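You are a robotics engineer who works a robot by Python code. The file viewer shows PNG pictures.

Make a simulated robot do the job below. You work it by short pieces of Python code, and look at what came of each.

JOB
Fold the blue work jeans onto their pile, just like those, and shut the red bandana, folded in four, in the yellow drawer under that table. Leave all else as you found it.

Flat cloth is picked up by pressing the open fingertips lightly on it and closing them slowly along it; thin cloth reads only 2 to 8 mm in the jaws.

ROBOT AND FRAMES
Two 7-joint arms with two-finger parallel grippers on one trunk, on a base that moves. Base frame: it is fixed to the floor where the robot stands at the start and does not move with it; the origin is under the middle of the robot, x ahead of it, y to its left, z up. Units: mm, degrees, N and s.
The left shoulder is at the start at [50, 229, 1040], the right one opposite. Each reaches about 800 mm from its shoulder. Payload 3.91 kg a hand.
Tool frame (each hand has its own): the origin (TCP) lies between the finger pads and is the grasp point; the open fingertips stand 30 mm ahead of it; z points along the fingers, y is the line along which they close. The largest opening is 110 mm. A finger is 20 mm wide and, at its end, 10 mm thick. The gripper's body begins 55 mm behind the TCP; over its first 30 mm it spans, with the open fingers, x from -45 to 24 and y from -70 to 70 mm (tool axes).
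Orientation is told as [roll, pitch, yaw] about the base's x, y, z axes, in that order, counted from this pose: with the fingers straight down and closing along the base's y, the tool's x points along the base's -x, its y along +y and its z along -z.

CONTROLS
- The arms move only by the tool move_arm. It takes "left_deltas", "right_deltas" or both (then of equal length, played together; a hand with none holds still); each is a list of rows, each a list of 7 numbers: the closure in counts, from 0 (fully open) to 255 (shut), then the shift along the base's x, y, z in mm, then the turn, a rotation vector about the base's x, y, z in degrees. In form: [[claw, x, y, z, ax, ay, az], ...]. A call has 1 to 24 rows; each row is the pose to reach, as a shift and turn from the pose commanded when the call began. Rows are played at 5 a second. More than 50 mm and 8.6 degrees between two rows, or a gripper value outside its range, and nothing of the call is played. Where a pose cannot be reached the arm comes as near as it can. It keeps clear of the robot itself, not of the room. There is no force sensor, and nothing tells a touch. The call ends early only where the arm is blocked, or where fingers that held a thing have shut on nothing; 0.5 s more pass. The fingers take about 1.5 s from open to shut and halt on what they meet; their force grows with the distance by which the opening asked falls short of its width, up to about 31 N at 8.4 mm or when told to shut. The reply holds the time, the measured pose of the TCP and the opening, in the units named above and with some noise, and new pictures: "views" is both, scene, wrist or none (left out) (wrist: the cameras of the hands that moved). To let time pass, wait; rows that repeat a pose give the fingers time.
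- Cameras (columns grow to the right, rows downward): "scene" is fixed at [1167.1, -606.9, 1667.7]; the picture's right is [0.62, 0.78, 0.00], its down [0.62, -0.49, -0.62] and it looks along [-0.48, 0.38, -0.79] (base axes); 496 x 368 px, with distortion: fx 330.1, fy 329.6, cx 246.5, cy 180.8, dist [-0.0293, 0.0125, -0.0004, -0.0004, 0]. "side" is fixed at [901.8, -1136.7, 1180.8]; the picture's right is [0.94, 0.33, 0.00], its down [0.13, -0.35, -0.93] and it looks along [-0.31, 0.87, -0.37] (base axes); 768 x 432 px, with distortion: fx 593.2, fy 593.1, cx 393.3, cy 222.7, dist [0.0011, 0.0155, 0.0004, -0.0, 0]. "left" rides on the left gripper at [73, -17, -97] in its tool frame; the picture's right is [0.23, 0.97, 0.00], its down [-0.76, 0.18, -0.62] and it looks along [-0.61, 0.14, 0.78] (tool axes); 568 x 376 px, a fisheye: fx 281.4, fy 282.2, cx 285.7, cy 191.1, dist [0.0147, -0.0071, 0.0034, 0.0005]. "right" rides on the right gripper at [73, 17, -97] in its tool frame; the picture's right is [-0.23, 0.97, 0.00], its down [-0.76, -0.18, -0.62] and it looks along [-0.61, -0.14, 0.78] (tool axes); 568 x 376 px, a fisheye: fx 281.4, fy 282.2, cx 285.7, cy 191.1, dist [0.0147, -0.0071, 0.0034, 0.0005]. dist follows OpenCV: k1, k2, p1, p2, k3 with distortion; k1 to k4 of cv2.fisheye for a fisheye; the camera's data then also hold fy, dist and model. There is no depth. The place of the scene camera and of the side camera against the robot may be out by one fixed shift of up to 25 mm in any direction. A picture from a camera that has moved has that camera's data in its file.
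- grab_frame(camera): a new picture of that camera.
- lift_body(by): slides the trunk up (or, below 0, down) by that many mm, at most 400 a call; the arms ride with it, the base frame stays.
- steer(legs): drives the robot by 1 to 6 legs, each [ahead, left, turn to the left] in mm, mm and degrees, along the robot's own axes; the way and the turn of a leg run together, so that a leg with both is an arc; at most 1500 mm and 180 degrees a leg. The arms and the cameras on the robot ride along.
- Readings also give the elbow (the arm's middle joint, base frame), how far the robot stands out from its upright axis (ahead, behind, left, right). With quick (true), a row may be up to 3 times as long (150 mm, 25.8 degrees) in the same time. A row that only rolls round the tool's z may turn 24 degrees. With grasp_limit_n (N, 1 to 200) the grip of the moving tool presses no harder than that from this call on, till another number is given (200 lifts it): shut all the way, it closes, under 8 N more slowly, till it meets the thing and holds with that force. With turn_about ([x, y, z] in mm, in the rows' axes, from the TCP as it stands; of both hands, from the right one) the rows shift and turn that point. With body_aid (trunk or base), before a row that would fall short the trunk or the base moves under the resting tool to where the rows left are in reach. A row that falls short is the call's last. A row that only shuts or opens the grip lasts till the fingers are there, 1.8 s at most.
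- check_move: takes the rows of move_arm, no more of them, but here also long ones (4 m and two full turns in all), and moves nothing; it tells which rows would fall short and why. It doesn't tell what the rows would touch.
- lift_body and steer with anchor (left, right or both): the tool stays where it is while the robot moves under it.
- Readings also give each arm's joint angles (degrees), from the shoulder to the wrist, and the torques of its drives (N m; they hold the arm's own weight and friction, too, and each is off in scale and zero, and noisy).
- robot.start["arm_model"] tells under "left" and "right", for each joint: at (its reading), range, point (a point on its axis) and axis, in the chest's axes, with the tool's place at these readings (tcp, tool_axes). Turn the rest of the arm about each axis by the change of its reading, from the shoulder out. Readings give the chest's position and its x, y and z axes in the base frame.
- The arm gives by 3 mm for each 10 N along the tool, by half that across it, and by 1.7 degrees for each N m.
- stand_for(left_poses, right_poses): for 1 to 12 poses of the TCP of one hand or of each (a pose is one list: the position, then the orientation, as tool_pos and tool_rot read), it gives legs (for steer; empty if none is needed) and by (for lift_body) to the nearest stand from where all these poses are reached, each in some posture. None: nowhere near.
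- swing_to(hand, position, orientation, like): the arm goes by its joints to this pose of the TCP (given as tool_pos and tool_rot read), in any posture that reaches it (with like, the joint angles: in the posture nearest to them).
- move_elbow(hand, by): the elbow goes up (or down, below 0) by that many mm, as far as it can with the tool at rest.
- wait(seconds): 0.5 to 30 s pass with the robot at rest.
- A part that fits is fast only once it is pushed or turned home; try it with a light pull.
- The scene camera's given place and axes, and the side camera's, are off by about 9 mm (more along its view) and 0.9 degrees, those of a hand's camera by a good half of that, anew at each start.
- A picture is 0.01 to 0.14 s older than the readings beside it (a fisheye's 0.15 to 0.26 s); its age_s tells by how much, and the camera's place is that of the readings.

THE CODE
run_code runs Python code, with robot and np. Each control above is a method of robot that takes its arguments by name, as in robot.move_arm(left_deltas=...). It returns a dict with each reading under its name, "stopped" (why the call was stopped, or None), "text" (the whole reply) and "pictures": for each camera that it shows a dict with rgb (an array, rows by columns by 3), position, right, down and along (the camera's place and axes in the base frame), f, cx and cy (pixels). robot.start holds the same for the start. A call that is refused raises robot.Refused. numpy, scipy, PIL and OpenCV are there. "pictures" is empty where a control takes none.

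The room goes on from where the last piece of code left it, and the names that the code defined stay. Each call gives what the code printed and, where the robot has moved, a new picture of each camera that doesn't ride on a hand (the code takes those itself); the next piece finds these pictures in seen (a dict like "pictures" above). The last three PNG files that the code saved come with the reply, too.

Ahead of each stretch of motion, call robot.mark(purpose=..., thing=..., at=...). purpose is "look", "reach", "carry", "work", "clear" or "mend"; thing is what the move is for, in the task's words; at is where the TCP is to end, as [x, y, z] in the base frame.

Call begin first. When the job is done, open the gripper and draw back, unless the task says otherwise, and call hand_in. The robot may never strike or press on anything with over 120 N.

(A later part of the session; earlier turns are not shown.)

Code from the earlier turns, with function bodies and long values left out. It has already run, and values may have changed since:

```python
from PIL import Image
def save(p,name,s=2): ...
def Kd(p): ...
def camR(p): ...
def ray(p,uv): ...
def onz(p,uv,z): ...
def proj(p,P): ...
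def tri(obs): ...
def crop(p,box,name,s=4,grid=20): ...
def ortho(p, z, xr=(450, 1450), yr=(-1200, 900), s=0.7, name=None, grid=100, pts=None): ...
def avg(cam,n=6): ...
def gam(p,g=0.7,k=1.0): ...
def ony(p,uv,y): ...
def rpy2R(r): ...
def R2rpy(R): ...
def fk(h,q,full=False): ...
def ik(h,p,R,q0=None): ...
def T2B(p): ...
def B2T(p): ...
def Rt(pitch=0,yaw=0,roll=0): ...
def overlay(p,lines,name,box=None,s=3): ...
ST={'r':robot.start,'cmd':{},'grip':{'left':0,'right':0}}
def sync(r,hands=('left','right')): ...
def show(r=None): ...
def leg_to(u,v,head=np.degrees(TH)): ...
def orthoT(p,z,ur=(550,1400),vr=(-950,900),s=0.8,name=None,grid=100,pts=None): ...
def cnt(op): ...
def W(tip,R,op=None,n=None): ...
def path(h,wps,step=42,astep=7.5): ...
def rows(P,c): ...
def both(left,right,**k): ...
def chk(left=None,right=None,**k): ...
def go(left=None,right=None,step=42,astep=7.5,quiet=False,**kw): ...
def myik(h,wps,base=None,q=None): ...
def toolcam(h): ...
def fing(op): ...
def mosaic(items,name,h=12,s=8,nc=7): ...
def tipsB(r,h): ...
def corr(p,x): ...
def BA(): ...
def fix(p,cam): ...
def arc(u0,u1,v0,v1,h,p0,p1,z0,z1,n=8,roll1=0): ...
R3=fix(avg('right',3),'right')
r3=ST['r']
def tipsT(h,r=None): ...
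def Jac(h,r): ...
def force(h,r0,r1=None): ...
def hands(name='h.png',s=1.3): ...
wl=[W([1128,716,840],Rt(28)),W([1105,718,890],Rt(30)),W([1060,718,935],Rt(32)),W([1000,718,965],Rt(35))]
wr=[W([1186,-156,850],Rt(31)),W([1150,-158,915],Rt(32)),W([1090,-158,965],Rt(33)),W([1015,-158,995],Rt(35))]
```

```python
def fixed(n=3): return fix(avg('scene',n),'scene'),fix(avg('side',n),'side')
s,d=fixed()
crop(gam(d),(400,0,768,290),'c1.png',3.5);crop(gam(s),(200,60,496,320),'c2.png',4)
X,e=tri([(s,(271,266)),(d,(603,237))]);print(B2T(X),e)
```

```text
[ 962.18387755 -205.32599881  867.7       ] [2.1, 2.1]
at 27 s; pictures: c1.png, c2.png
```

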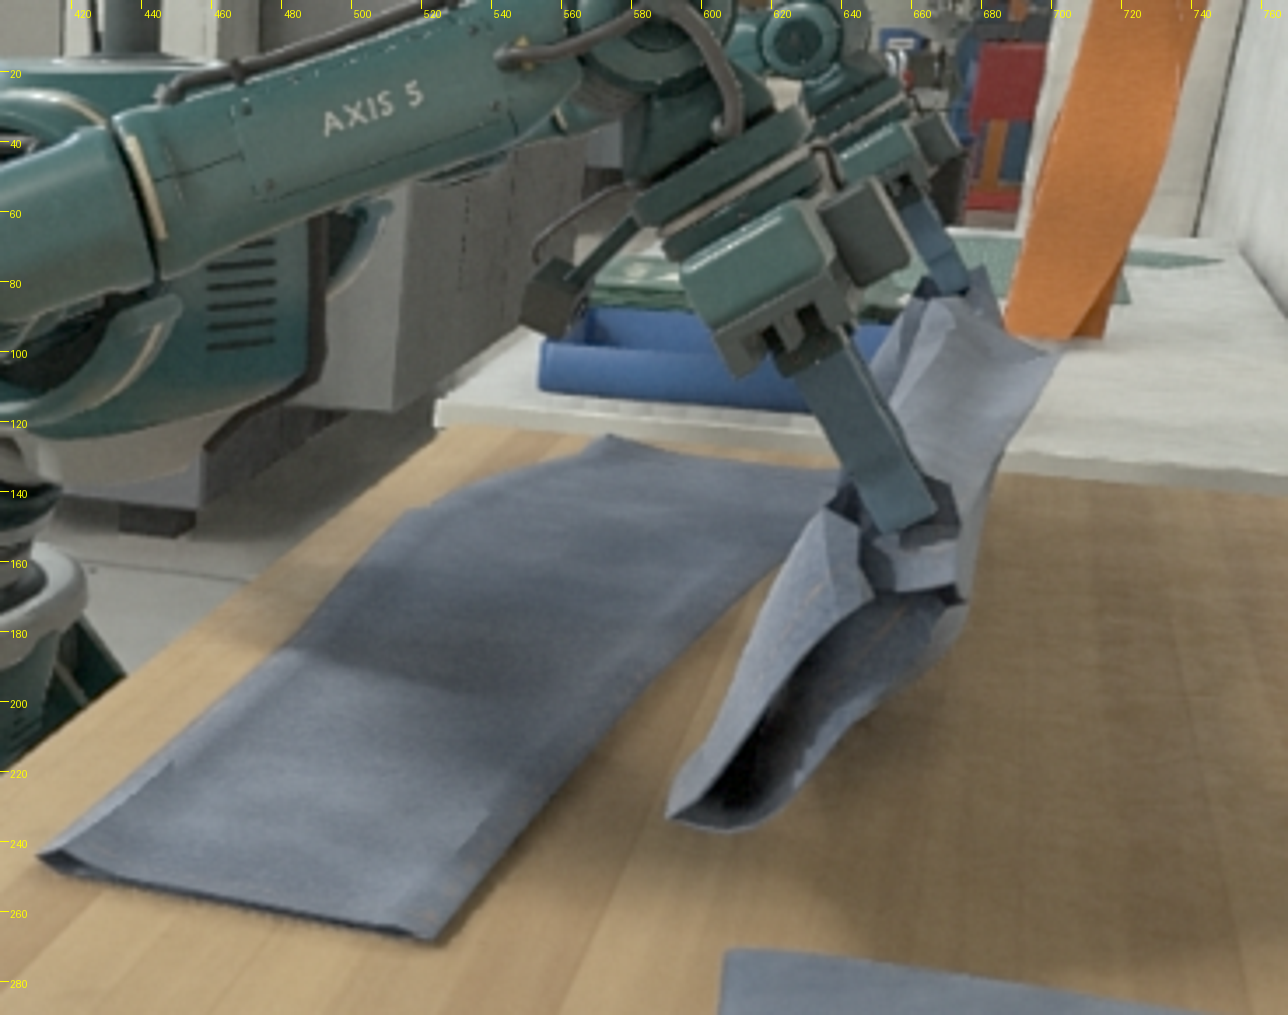

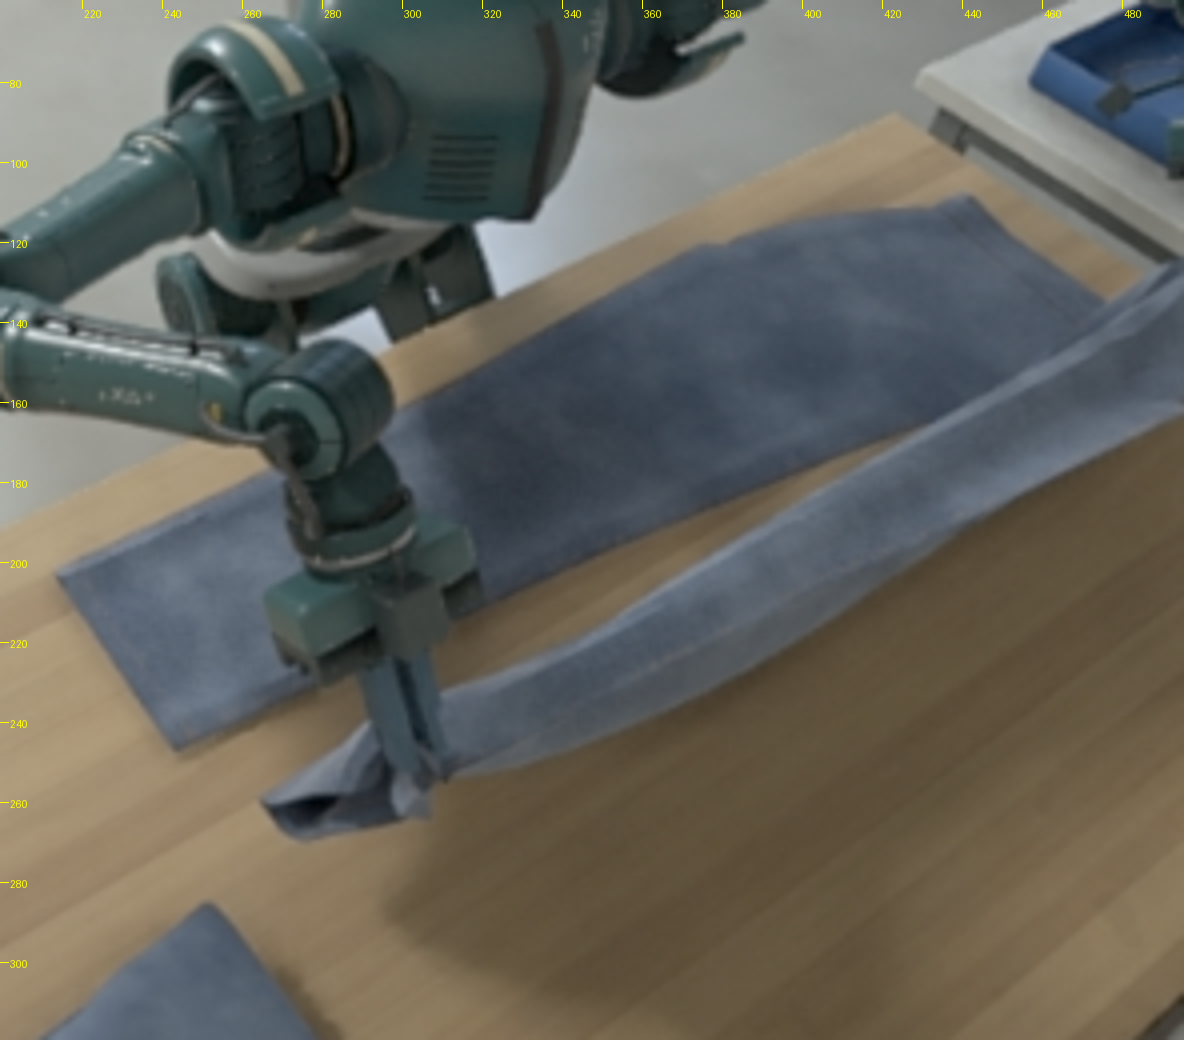

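```python
wl=[W([995,718,968],Rt(55),n=4)];wr=[W([1005,-158,995],Rt(62),n=4)]
myik('right',[W([850,-158,995],Rt(62)),W([780,-158,940],Rt(60)),W([730,-158,880],Rt(57)),W([700,-158,830],Rt(55))],base=[325,258,1040])
myik('left',[W([840,718,968],Rt(55)),W([790,718,910],Rt(54)),W([750,718,835],Rt(50))],base=[325,258,1040])
c=chk(wl,wr)
if 'short' not in c['text']:
    go(wl,wr)
    r=robot.steer(legs=[leg_to(325,258)]);sync(r);show()
    s,d=fixed()
    crop(gam(d),(400,0,768,290),'c1.png',3);crop(gam(s),(200,60,496,320),'c2.png',3.5);hands()
```

```text
right [ 824. -158. 1009.] err 0.0 [104.0, 91.0, -93.0, 119.0, 61.0, -47.0, 40.0]
right [ 754. -158.  955.] err 0.0 [101.0, 105.0, -97.0, 132.0, 55.0, -43.0, 41.0]
right [ 705. -158.  896.] err 0.0 [98.0, 115.0, -106.0, 138.0, 48.0, -37.0, 41.0]
right [ 675. -158.  847.] err 0.0 [98.0, 120.0, -117.0, 139.0, 38.0, -32.0, 43.0]
left [815. 718. 985.] err 0.0 [117.0, 94.0, -105.0, 113.0, 72.0, -50.0, 25.0]
left [766. 718. 928.] err 0.0 [114.0, 105.0, -110.0, 122.0, 66.0, -45.0, 26.0]
left [727. 718. 854.] err 0.0 [109.0, 111.0, -118.0, 125.0, 59.0, -39.0, 26.0]
4 rows: every row is in reach
t 28.5 stopped None base [480.5 258.8] -6.6 chest z 1039.3
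  left T [970.6 716.8 984.7] tip [995.1 716.6 967.4] err [ 0.1 -1.2 -0.5] open 9.6 q [115.0, 95.0, -103.0, 113.0, 73.0, -50.0, 25.0] tau [5.34, -3.93, 6.83, -1.18, -0.85, 0.7, -0.14]
  right T [ 978.1 -156.3 1008.7] tip [1004.6 -156.3  994.6] err [-0.4  1.7 -0.4] open 8.9 q [101.0, 92.0, -89.0, 120.0, 61.0, -48.0, 40.0] tau [6.39, -1.48, 7.23, -1.15, -0.77, 0.51, -0.06]
t 30.2 stopped None base [326.8 254.6] -6.2 chest z 1039.3
  left T [810.8 718.  985.2] tip [835.4 717.9 967.9] err [0. 0. 0.] open 9.6 q [115.0, 95.0, -103.0, 113.0, 73.0, -50.0, 25.0] tau [5.69, -3.97, 7.19, -1.49, -0.84, 0.61, -0.14]
  right T [ 823.9 -155.1 1008.6] tip [ 850.4 -154.9  994.5] err [0. 0. 0.] open 8.9 q [101.0, 92.0, -89.0, 120.0, 61.0, -48.0, 40.0] tau [6.79, -0.63, 7.14, -1.04, -0.82, 0.44, -0.06]
at 32 s; pictures: scene, side, c1.png, c2.png, h.png
```

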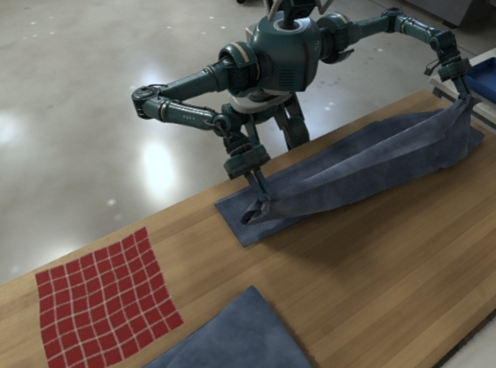

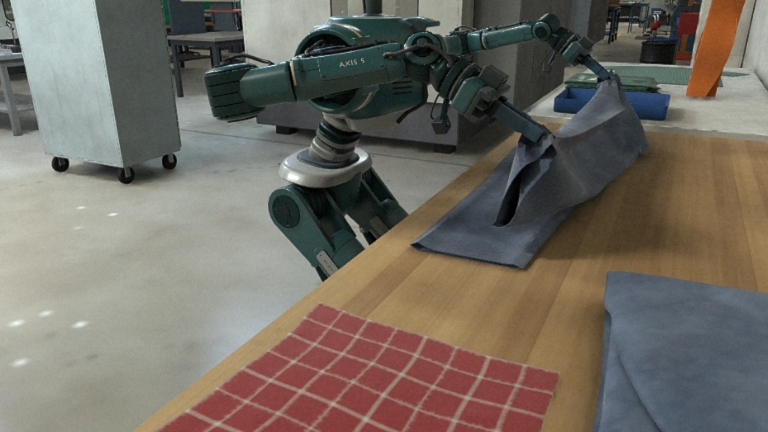

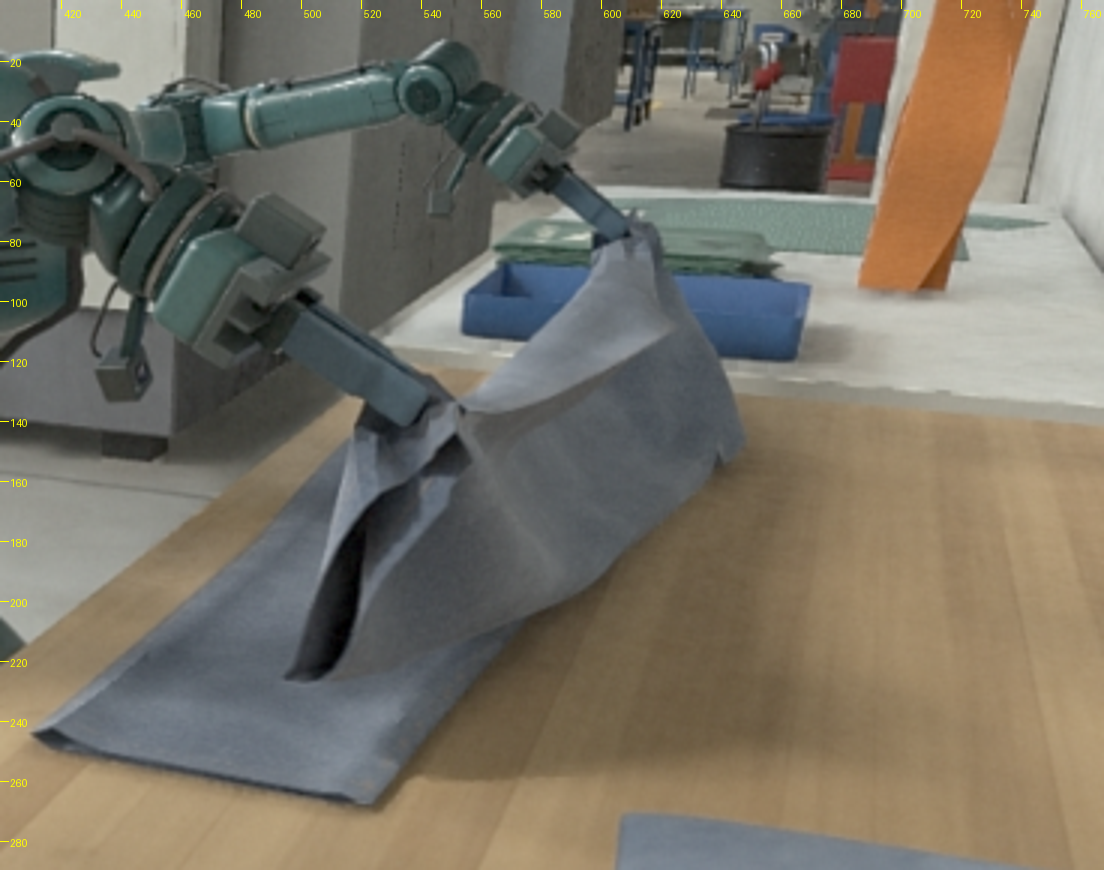

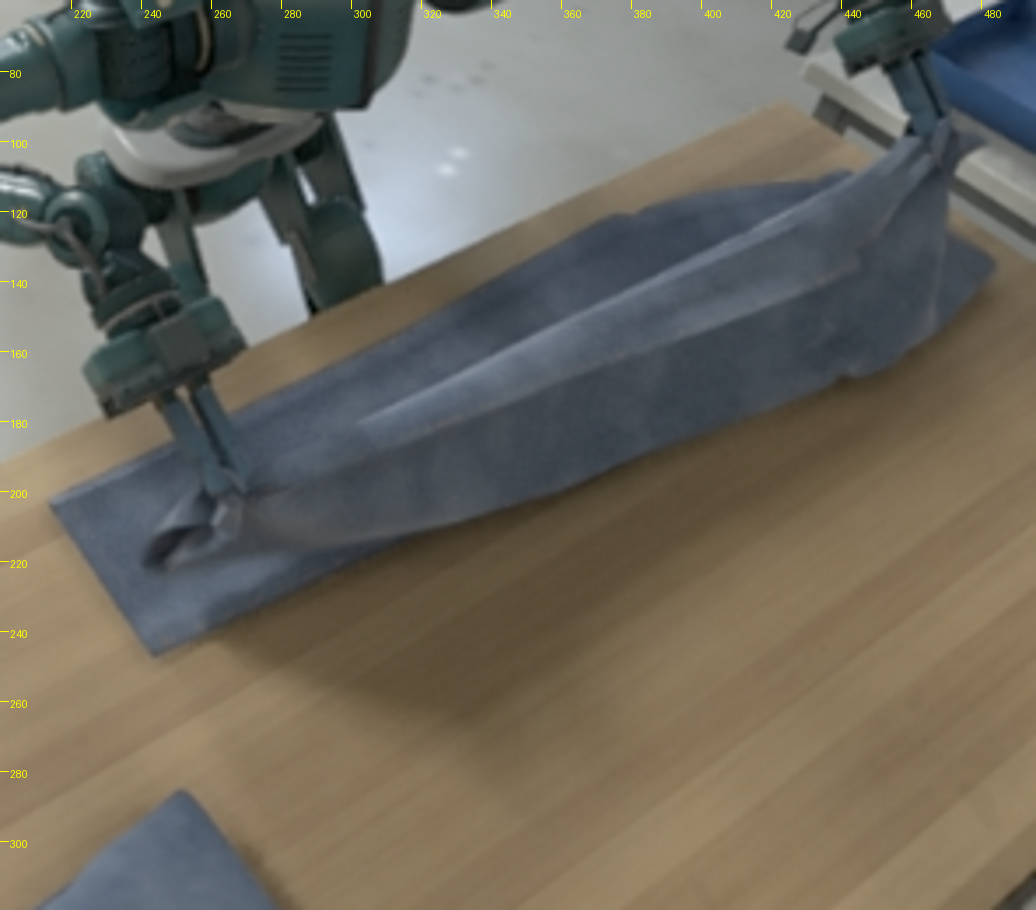

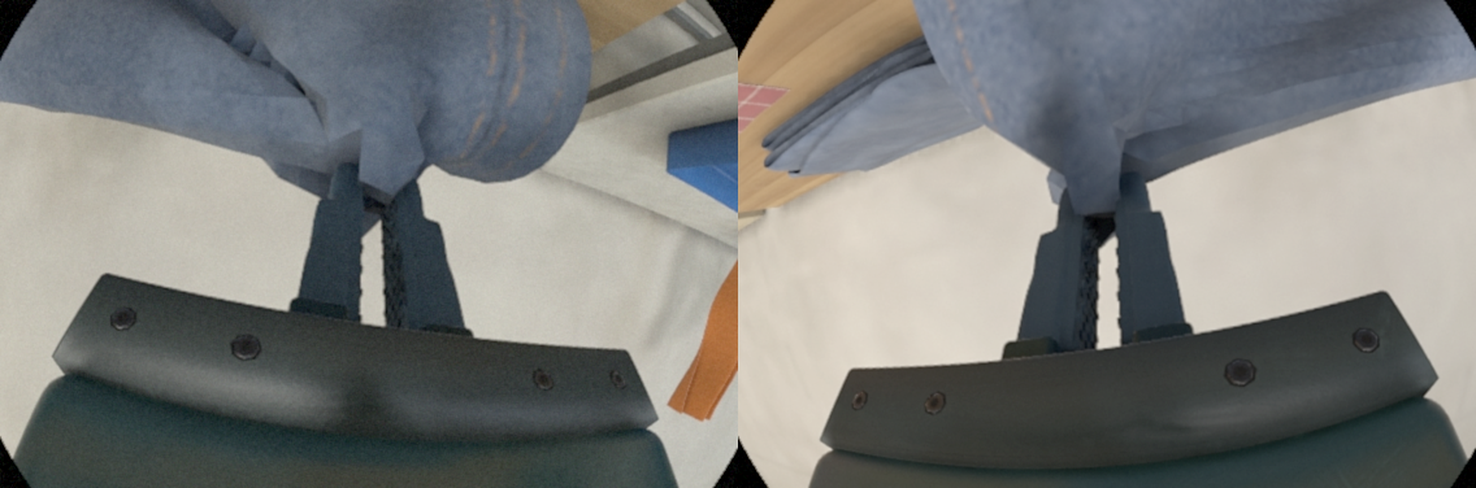

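```python
X,e=tri([(s,(241,218)),(d,(496,225))]);print(B2T(X),e)
wl=[W([835,718,958],Rt(55),n=3),W([820,718,945],Rt(55),n=2),W([800,718,925],Rt(55),n=2)]
wr=[W([895,-160,962],Rt(68),n=3),W([850,-160,962],Rt(70),n=2),W([800,-160,945],Rt(70),n=2)]
c=chk(wl,wr)
if 'short' not in c['text']:
    go(wl,wr)
    s,d=fixed()
    crop(gam(d),(400,0,768,290),'c1.png',3);crop(gam(s),(200,60,496,320),'c2.png',3.5);hands()
```

```text
[ 797.49648708 -194.01302299  857.5       ] [5.5, 5.5]
7 rows: every row is in reach
t 35.7 stopped None base [324.4 253.2] -6.0 chest z 1039.3
  left T [774.9 717.  941.7] tip [799.4 716.9 924.4] err [-0.5 -1.  -0.5] open 9.5 q [111.0, 103.0, -105.0, 120.0, 68.0, -45.0, 26.0] tau [3.67, -4.01, 6.94, -1.24, -0.62, 0.48, -0.12]
  right T [ 771.6 -158.   955.5] tip [ 799.8 -157.8  945.2] err [-0.2  2.   0.2] open 8.9 q [91.0, 105.0, -95.0, 132.0, 33.0, -32.0, 60.0] tau [3.35, 1.38, 6.25, 0.04, -0.52, 0.07, -0.05]
at 37 s; pictures: scene, side, c1.png, c2.png, h.png
```

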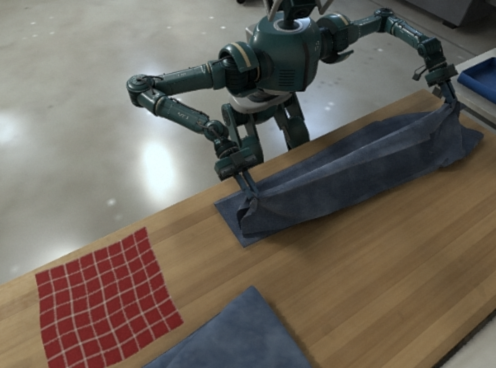

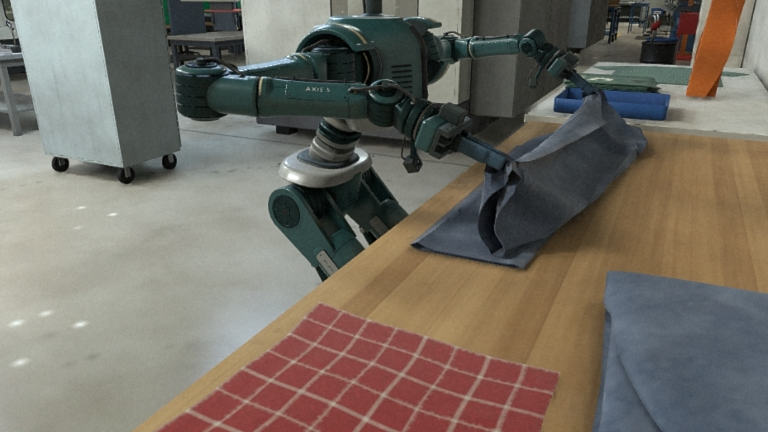

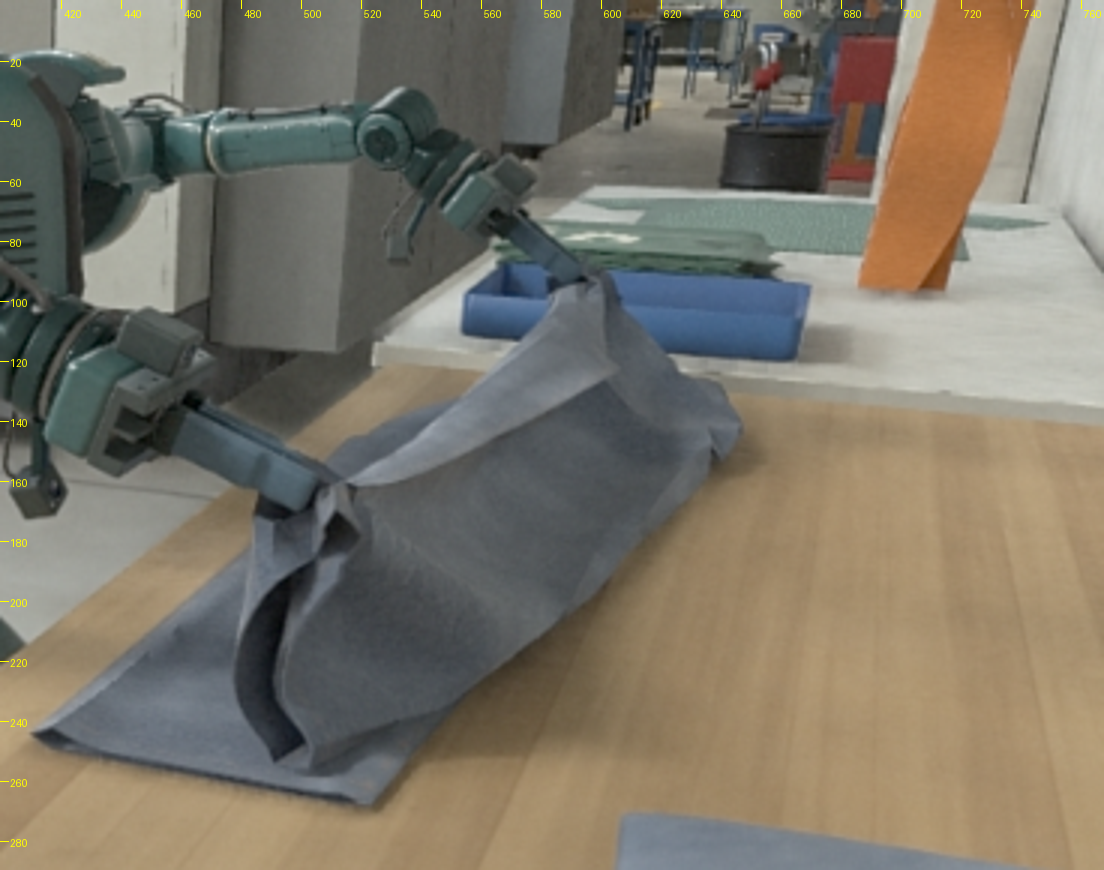

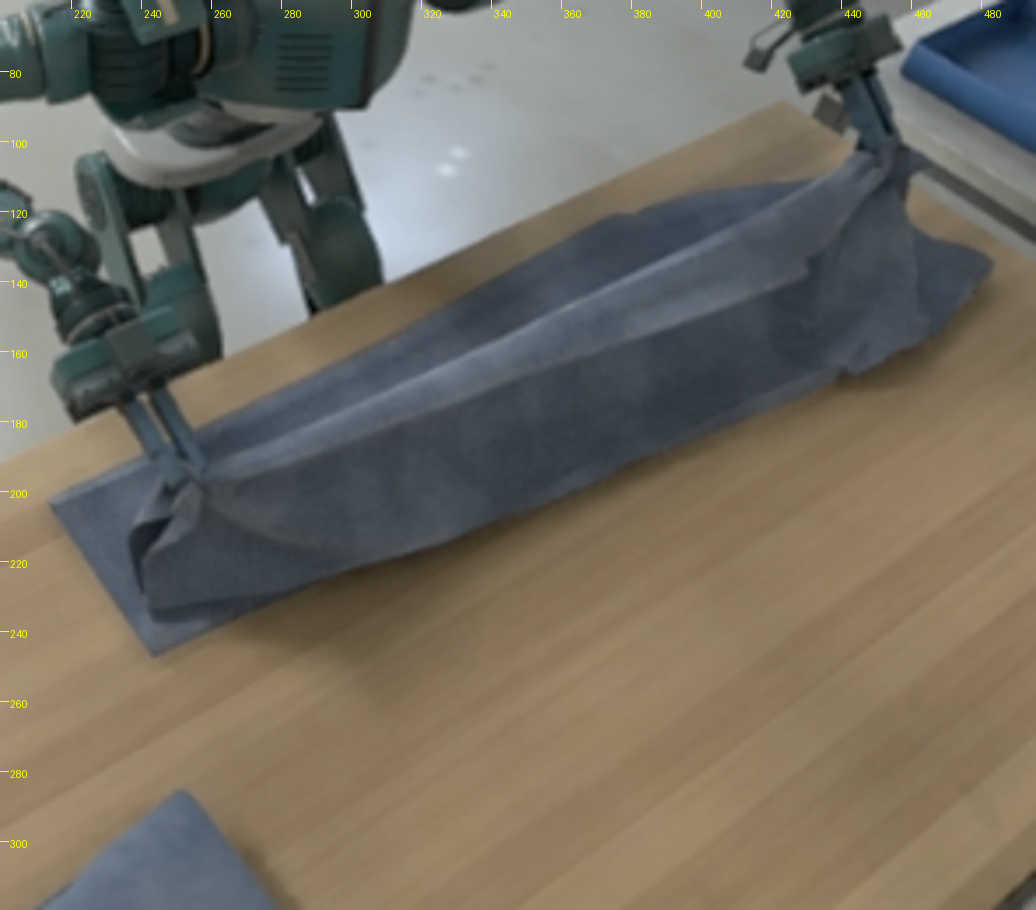

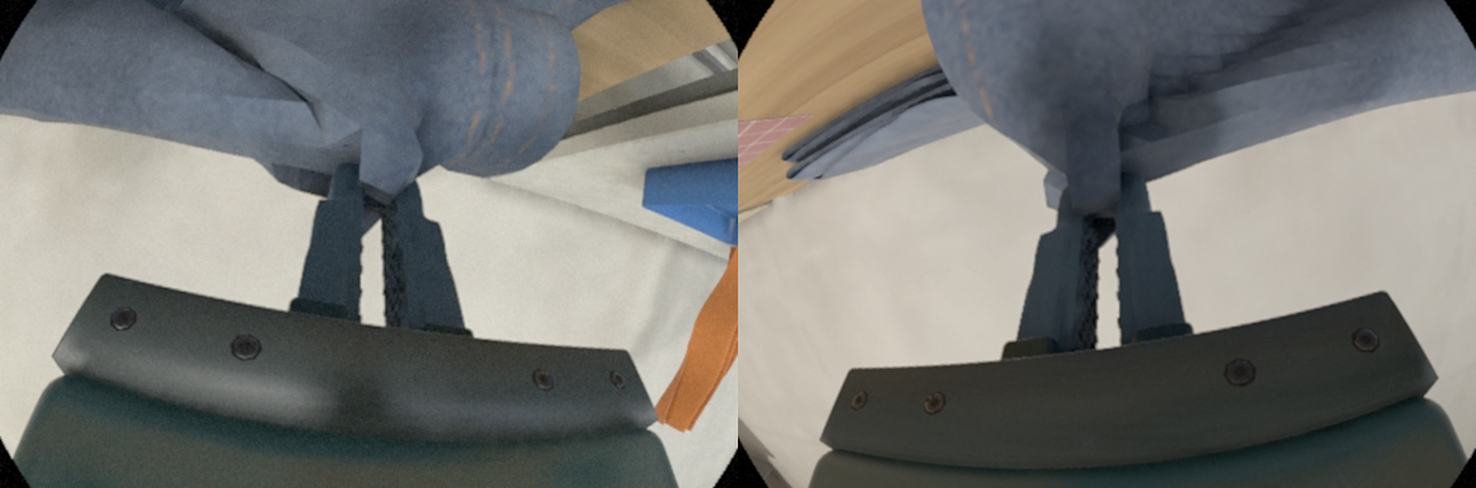

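```python
wl=[W([780,719,890],Rt(56),n=2),W([762,721,845],Rt(57),n=3)]
wr=[W([765,-163,900],Rt(70),n=2),W([728,-167,842],Rt(68),n=3)]
c=chk(wl,wr)
if 'short' not in c['text']:
    go(wl,wr)
    s,d=fixed()
    OUT=[[673,-222],[672,150],[647,530],[668,640],[730,780],[735,817],[935,817],[935,545],[875,170],[854,-222],[673,-222]]
    crop(gam(d),(380,60,700,290),'c1.png',3.5);orthoT(gam(s),825,ur=(550,1050),vr=(-300,900),s=1.2,name='c2.png',pts=OUT);hands()
```

```text
5 rows: every row is in reach
t 38.1 stopped None base [324.4 253.2] -6.0 chest z 1039.4
  left T [736.5 718.8 861.6] tip [761.7 718.7 845.3] err [-0.4 -2.2  0.3] open 9.6 q [108.0, 112.0, -119.0, 125.0, 52.0, -30.0, 31.0] tau [1.48, -2.41, 6.46, -0.9, -0.63, 0.12, -0.1]
  right T [ 699.1 -164.2  854.2] tip [ 726.9 -163.9  843.1] err [-1.1  2.8  1. ] open 9.1 q [100.0, 119.0, -125.0, 136.0, 3.0, -21.0, 71.0] tau [0.2, -1.07, 5.6, 0.29, -0.33, -0.88, -0.08]
at 38 s; pictures: scene, side, c1.png, c2.png, h.png
```

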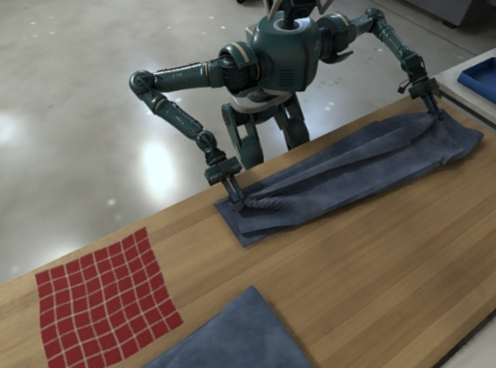

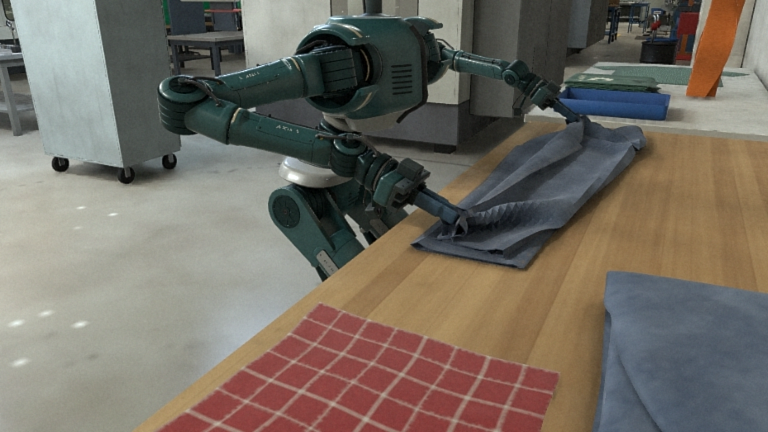

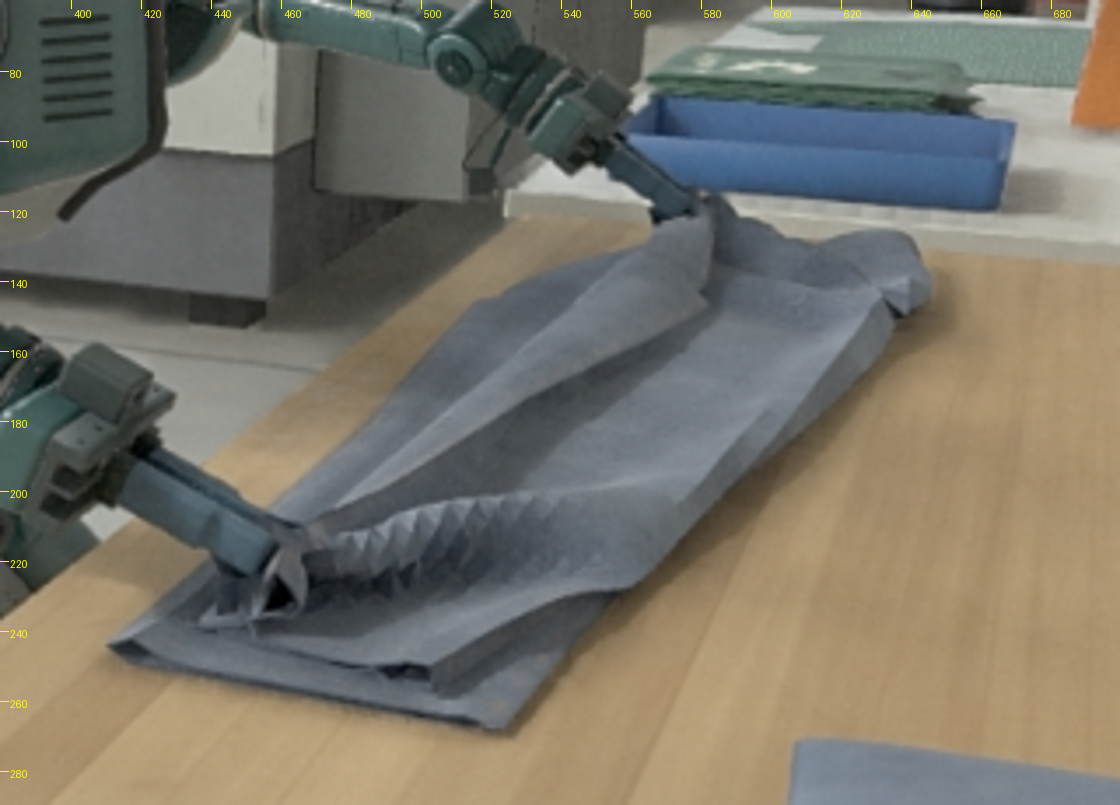

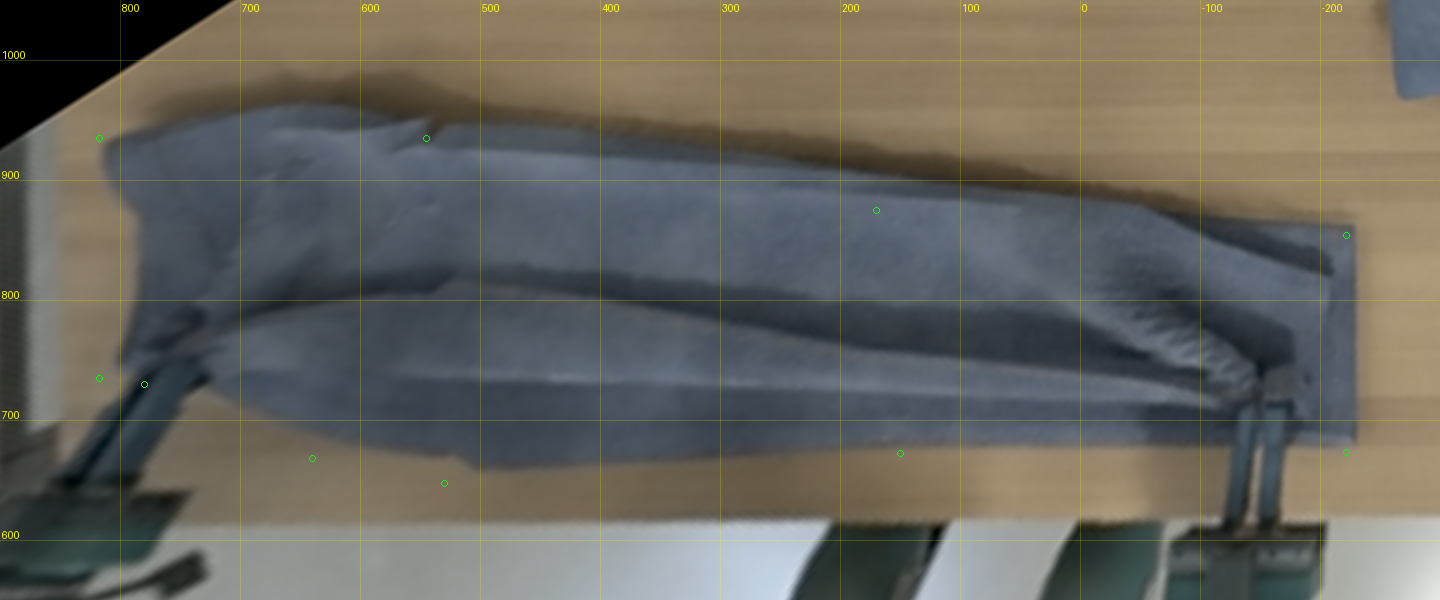

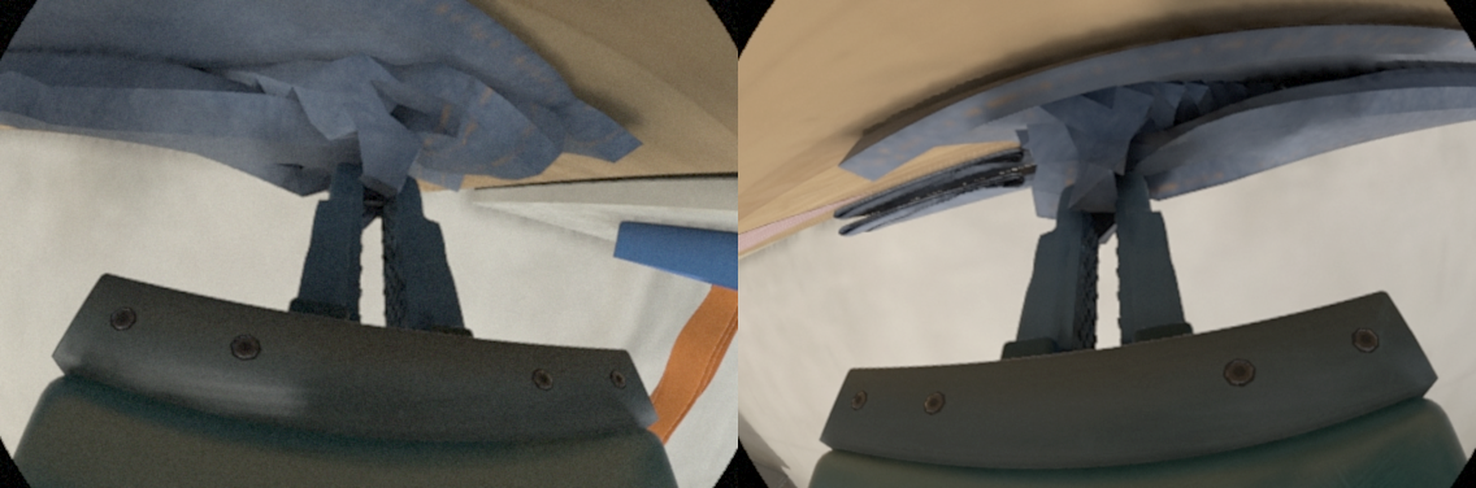

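```python
go([W([750,721,843],Rt(57),n=1),W([747,724,843],Rt(57),55,n=4)],[W([719,-167,842],Rt(68),n=1),W([716,-172,842],Rt(68),55,n=4)])
robot.mark(purpose='clear',thing='blue work jeans',at=T2B([660,-172,930]).tolist())
go([W([715,724,870],Rt(52),n=2),W([710,724,930],Rt(35),n=3)],[W([680,-172,865],Rt(62),n=2),W([680,-180,930],Rt(40),n=3)])
s,d=fixed()
crop(gam(d),(380,60,700,290),'c1.png',3.5);orthoT(gam(s),815,ur=(550,1050),vr=(-300,900),s=1.2,name='c2.png',pts=OUT);hl,hr=hands()
```

```text
t 39.7 stopped None base [324.4 253.2] -6.0 chest z 1039.4
  left T [721.1 723.8 859.1] tip [746.3 723.8 842.8] err [-0.7 -0.2 -0.2] open 54.5 q [106.0, 115.0, -117.0, 126.0, 54.0, -29.0, 28.0] tau [1.41, -3.49, 5.72, 1.42, -0.2, 0.69, -0.1]
  right T [ 687.2 -171.4  853.1] tip [ 715.  -171.5  841.9] err [-1.   0.6 -0.1] open 54.3 q [98.0, 122.0, -124.0, 136.0, 3.0, -20.0, 70.0] tau [0.64, -2.39, 5.05, 3.6, -0.19, 0.29, 0.04]
t 41.6 stopped None base [324.4 253.2] -6.0 chest z 1039.1
  left T [692.  724.6 954.4] tip [709.3 724.5 929.9] err [-0.7  0.6 -0.2] open 54.5 q [104.0, 108.0, -86.0, 123.0, 86.0, -73.0, 16.0] tau [1.89, -2.4, 5.5, -0.43, -0.23, 0.57, -0.15]
  right T [ 660.5 -179.1  953.6] tip [ 679.8 -179.2  930.7] err [-0.2  0.9  0.6] open 54.3 q [38.0, 135.0, -48.0, 136.0, 102.0, -27.0, 19.0] tau [1.33, 6.45, 4.05, -1.57, -0.16, 0.68, 0.03]
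at 42 s; pictures: scene, side, c1.png, c2.png, h.png
```

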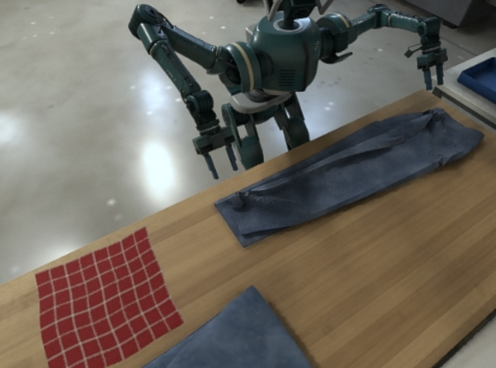

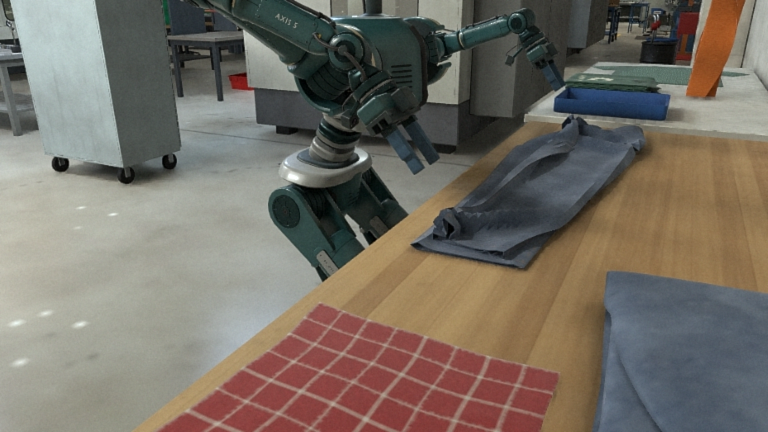

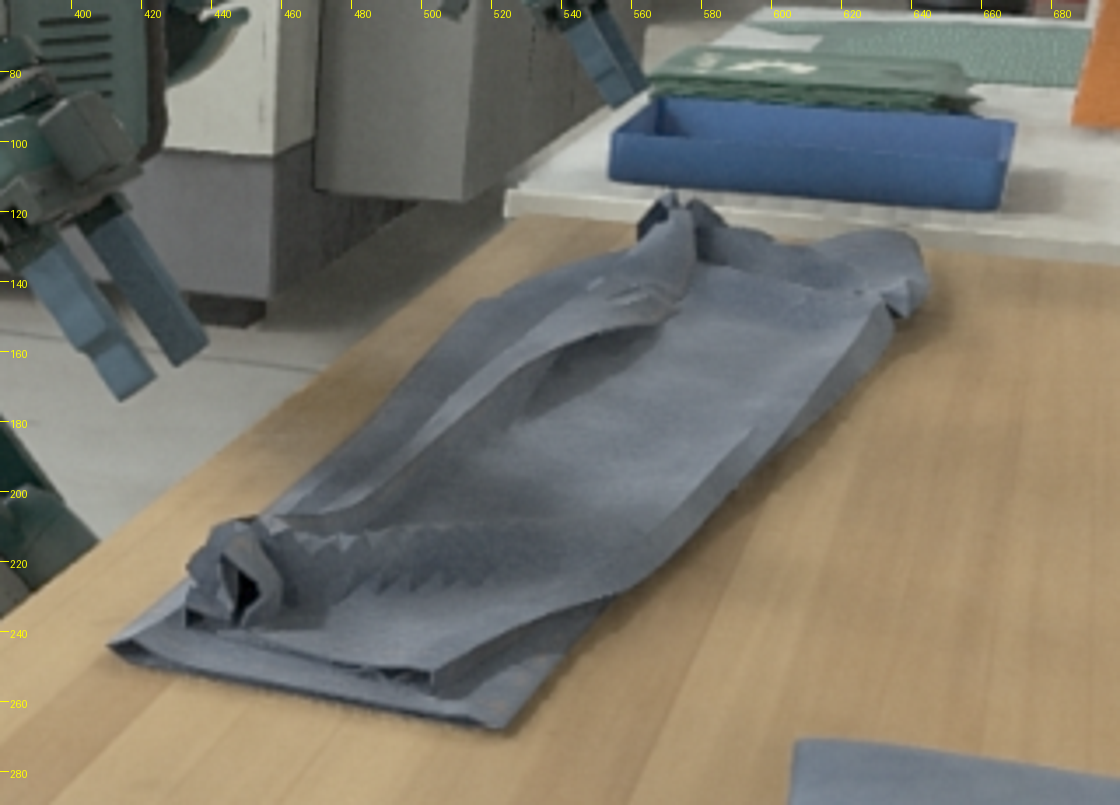

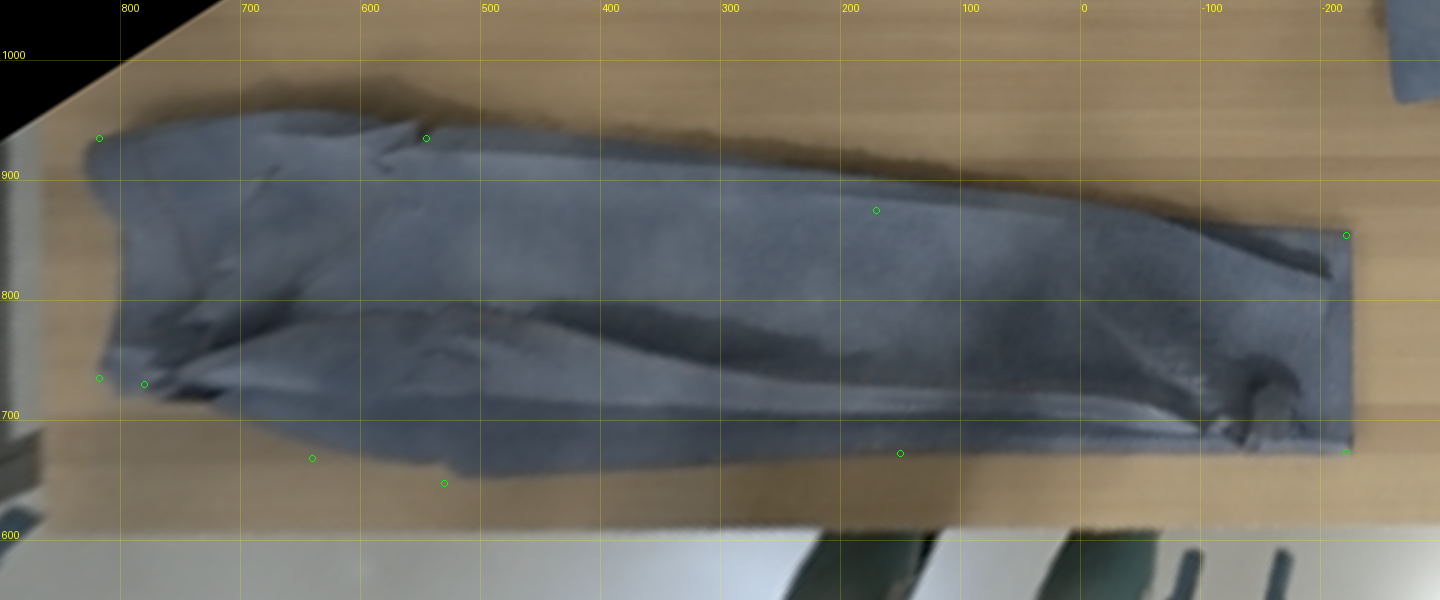

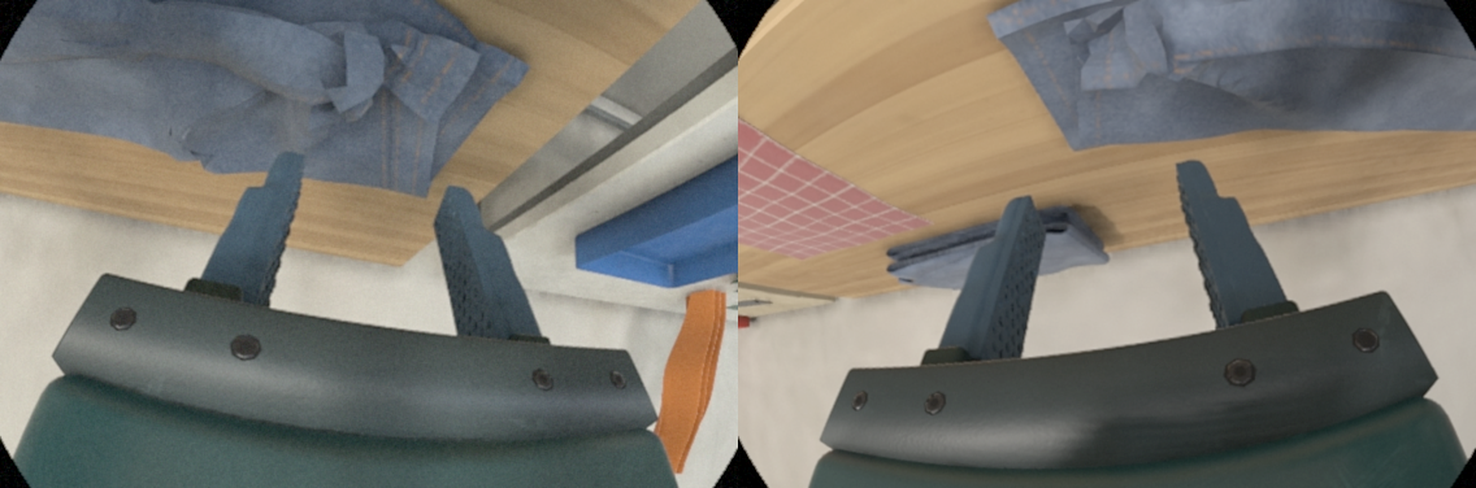

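```python
hl=fix(avg('left',5),'left');hr=fix(avg('right',5),'right')
def rot180(p,box,name,s=4,g=0.75,k=1.15):
    im=Image.fromarray(gam(p,g,k)['rgb'].astype(np.uint8)).crop(box); im=im.resize((int(im.width*s),int(im.height*s)),Image.BICUBIC).rotate(180); im.save(name)
rot180(hl,(60,0,430,170),'c1.png');rot180(hr,(170,0,540,140),'c2.png')
s,d=fixed(5)
crop(gam(d),(400,180,580,280),'c3.png',7)
```

```text
at 42 s; pictures: c1.png, c2.png, c3.png
```

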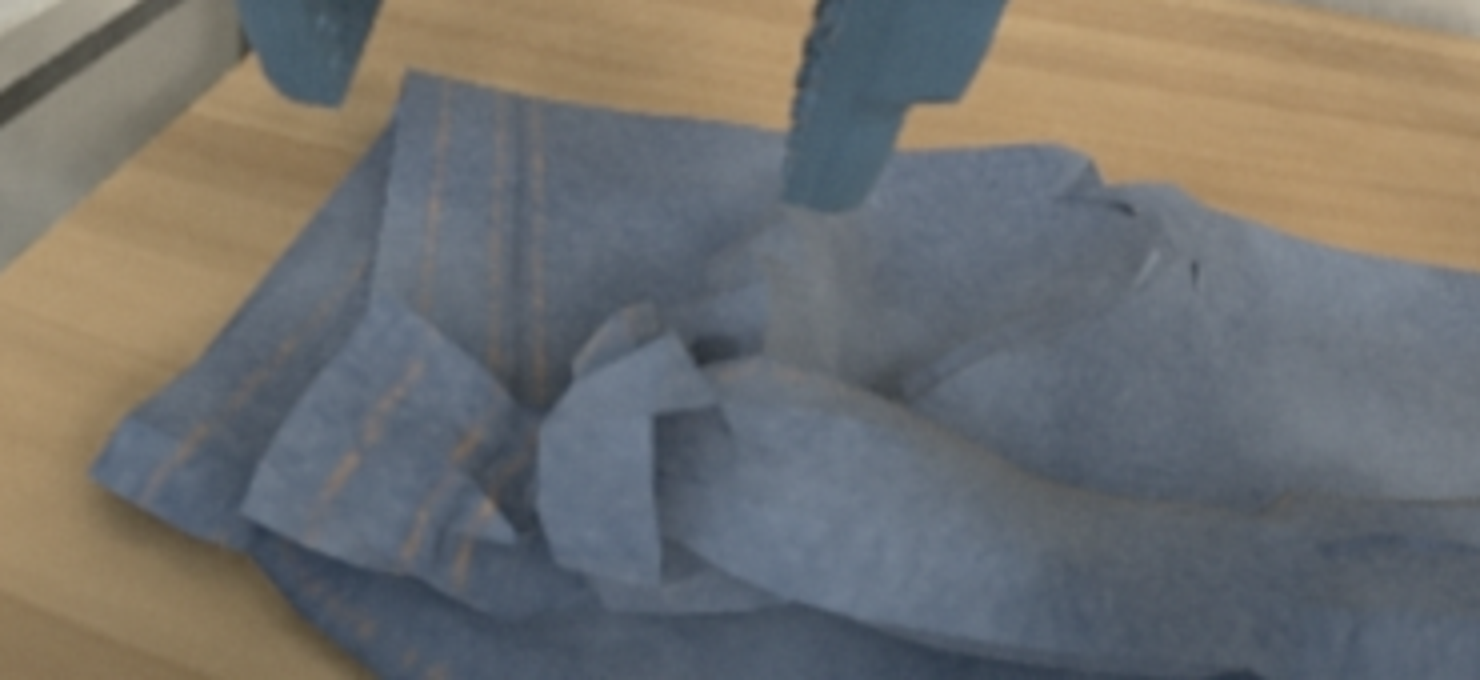

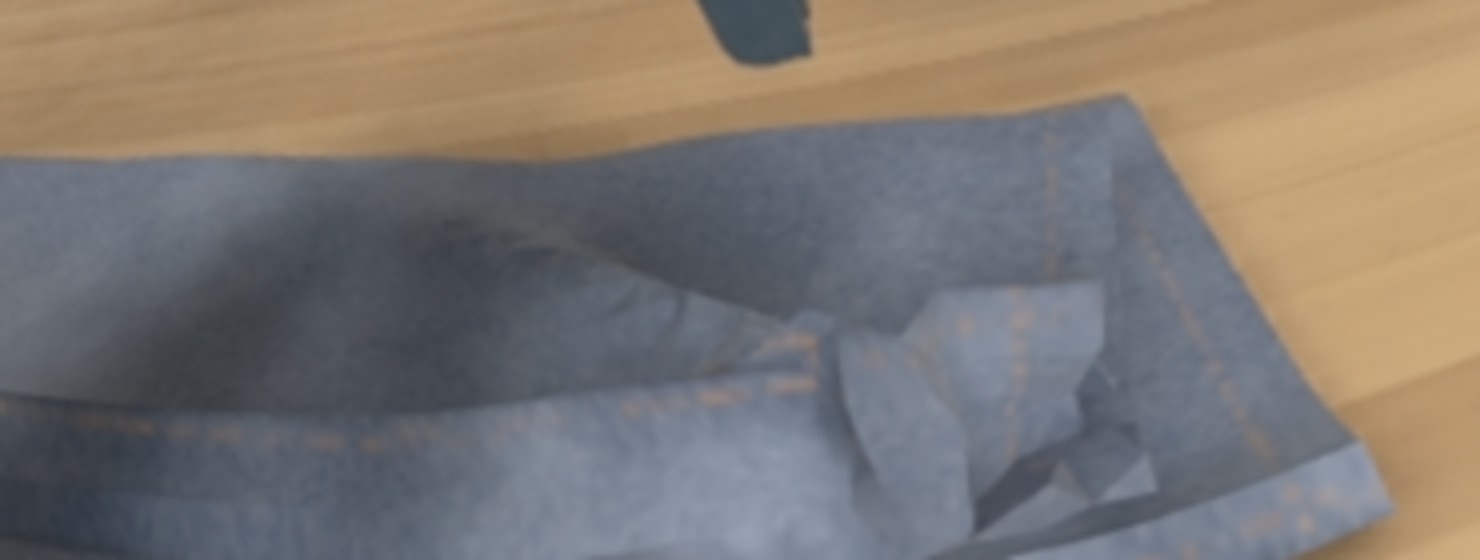

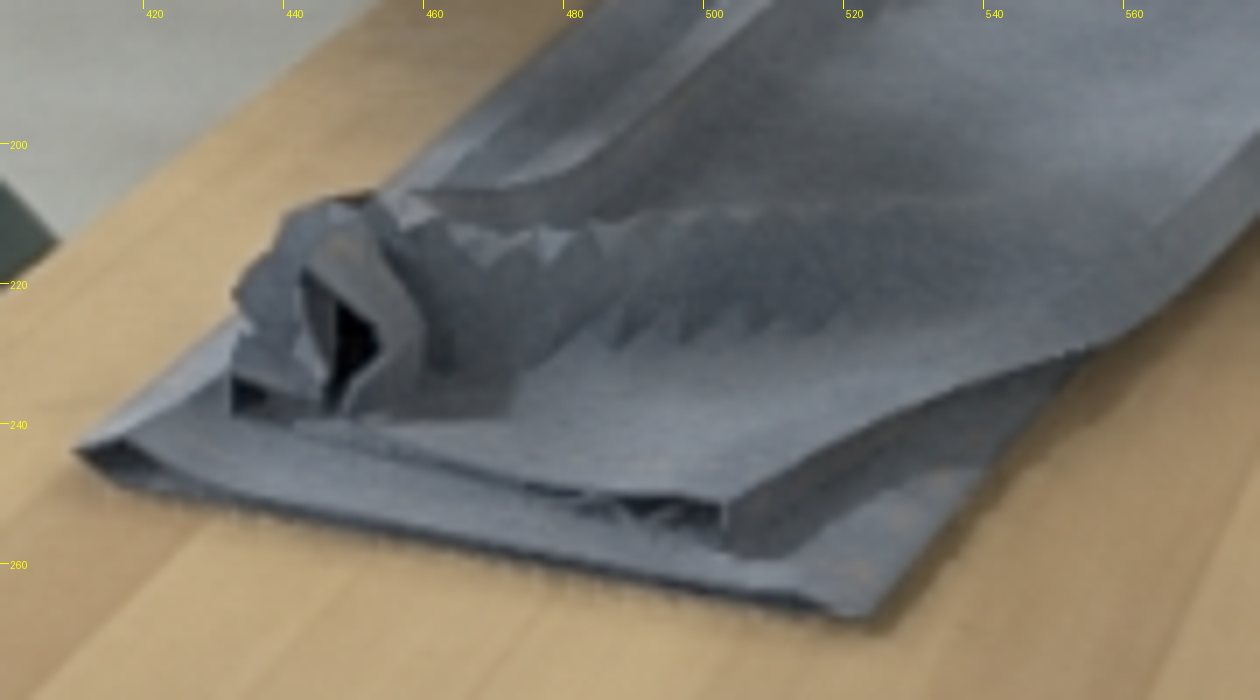

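```python
wl=[W([800,620,900],Rt(10),90,n=5),W([840,560,850],Rt(-12),110,n=3),W([832,560,817],Rt(-15),110,n=2)]
wr=[W([790,130,930],Rt(10),90,n=8),W([830,260,860],Rt(-12),110,n=4),W([822,260,820],Rt(-15),110,n=2)]
wl[0]['n']=7;wl[1]['n']=5
sl=[W([720,560,818],Rt(-12),110,n=5),W([672,560,824],Rt(-8),110,n=3),W([655,560,860],Rt(0),110,n=2)]
sr=[W([720,260,820],Rt(-12),110,n=5),W([680,260,826],Rt(-8),110,n=3),W([665,260,862],Rt(0),110,n=2)]
c=chk(wl+sl,wr+sr)
if 'short' not in c['text']:
    robot.mark(purpose='mend',thing='blue work jeans',at=sl[1]['p'].tolist())
    go(wl,wr,step=48,astep=8.3);hands('c3.png')
    s,d=fixed();crop(gam(d),(380,60,700,290),'c1.png',3.5)
```

```text
24 rows: right hand would fall short: row 9, 10, 11, 12, 13, 14, 15, 16, 17, 18, 19, 20, 21, 22, 23, 24 (row 9: joint 1, 2 at its end (1 is at the shoulder); short by 25.0 mm and 3.0 degrees; another posture of the arm reaches the last pose; with body_aid the robot looks for a place from which the rows are in reach)
at 42 s; pictures: scene, side
```

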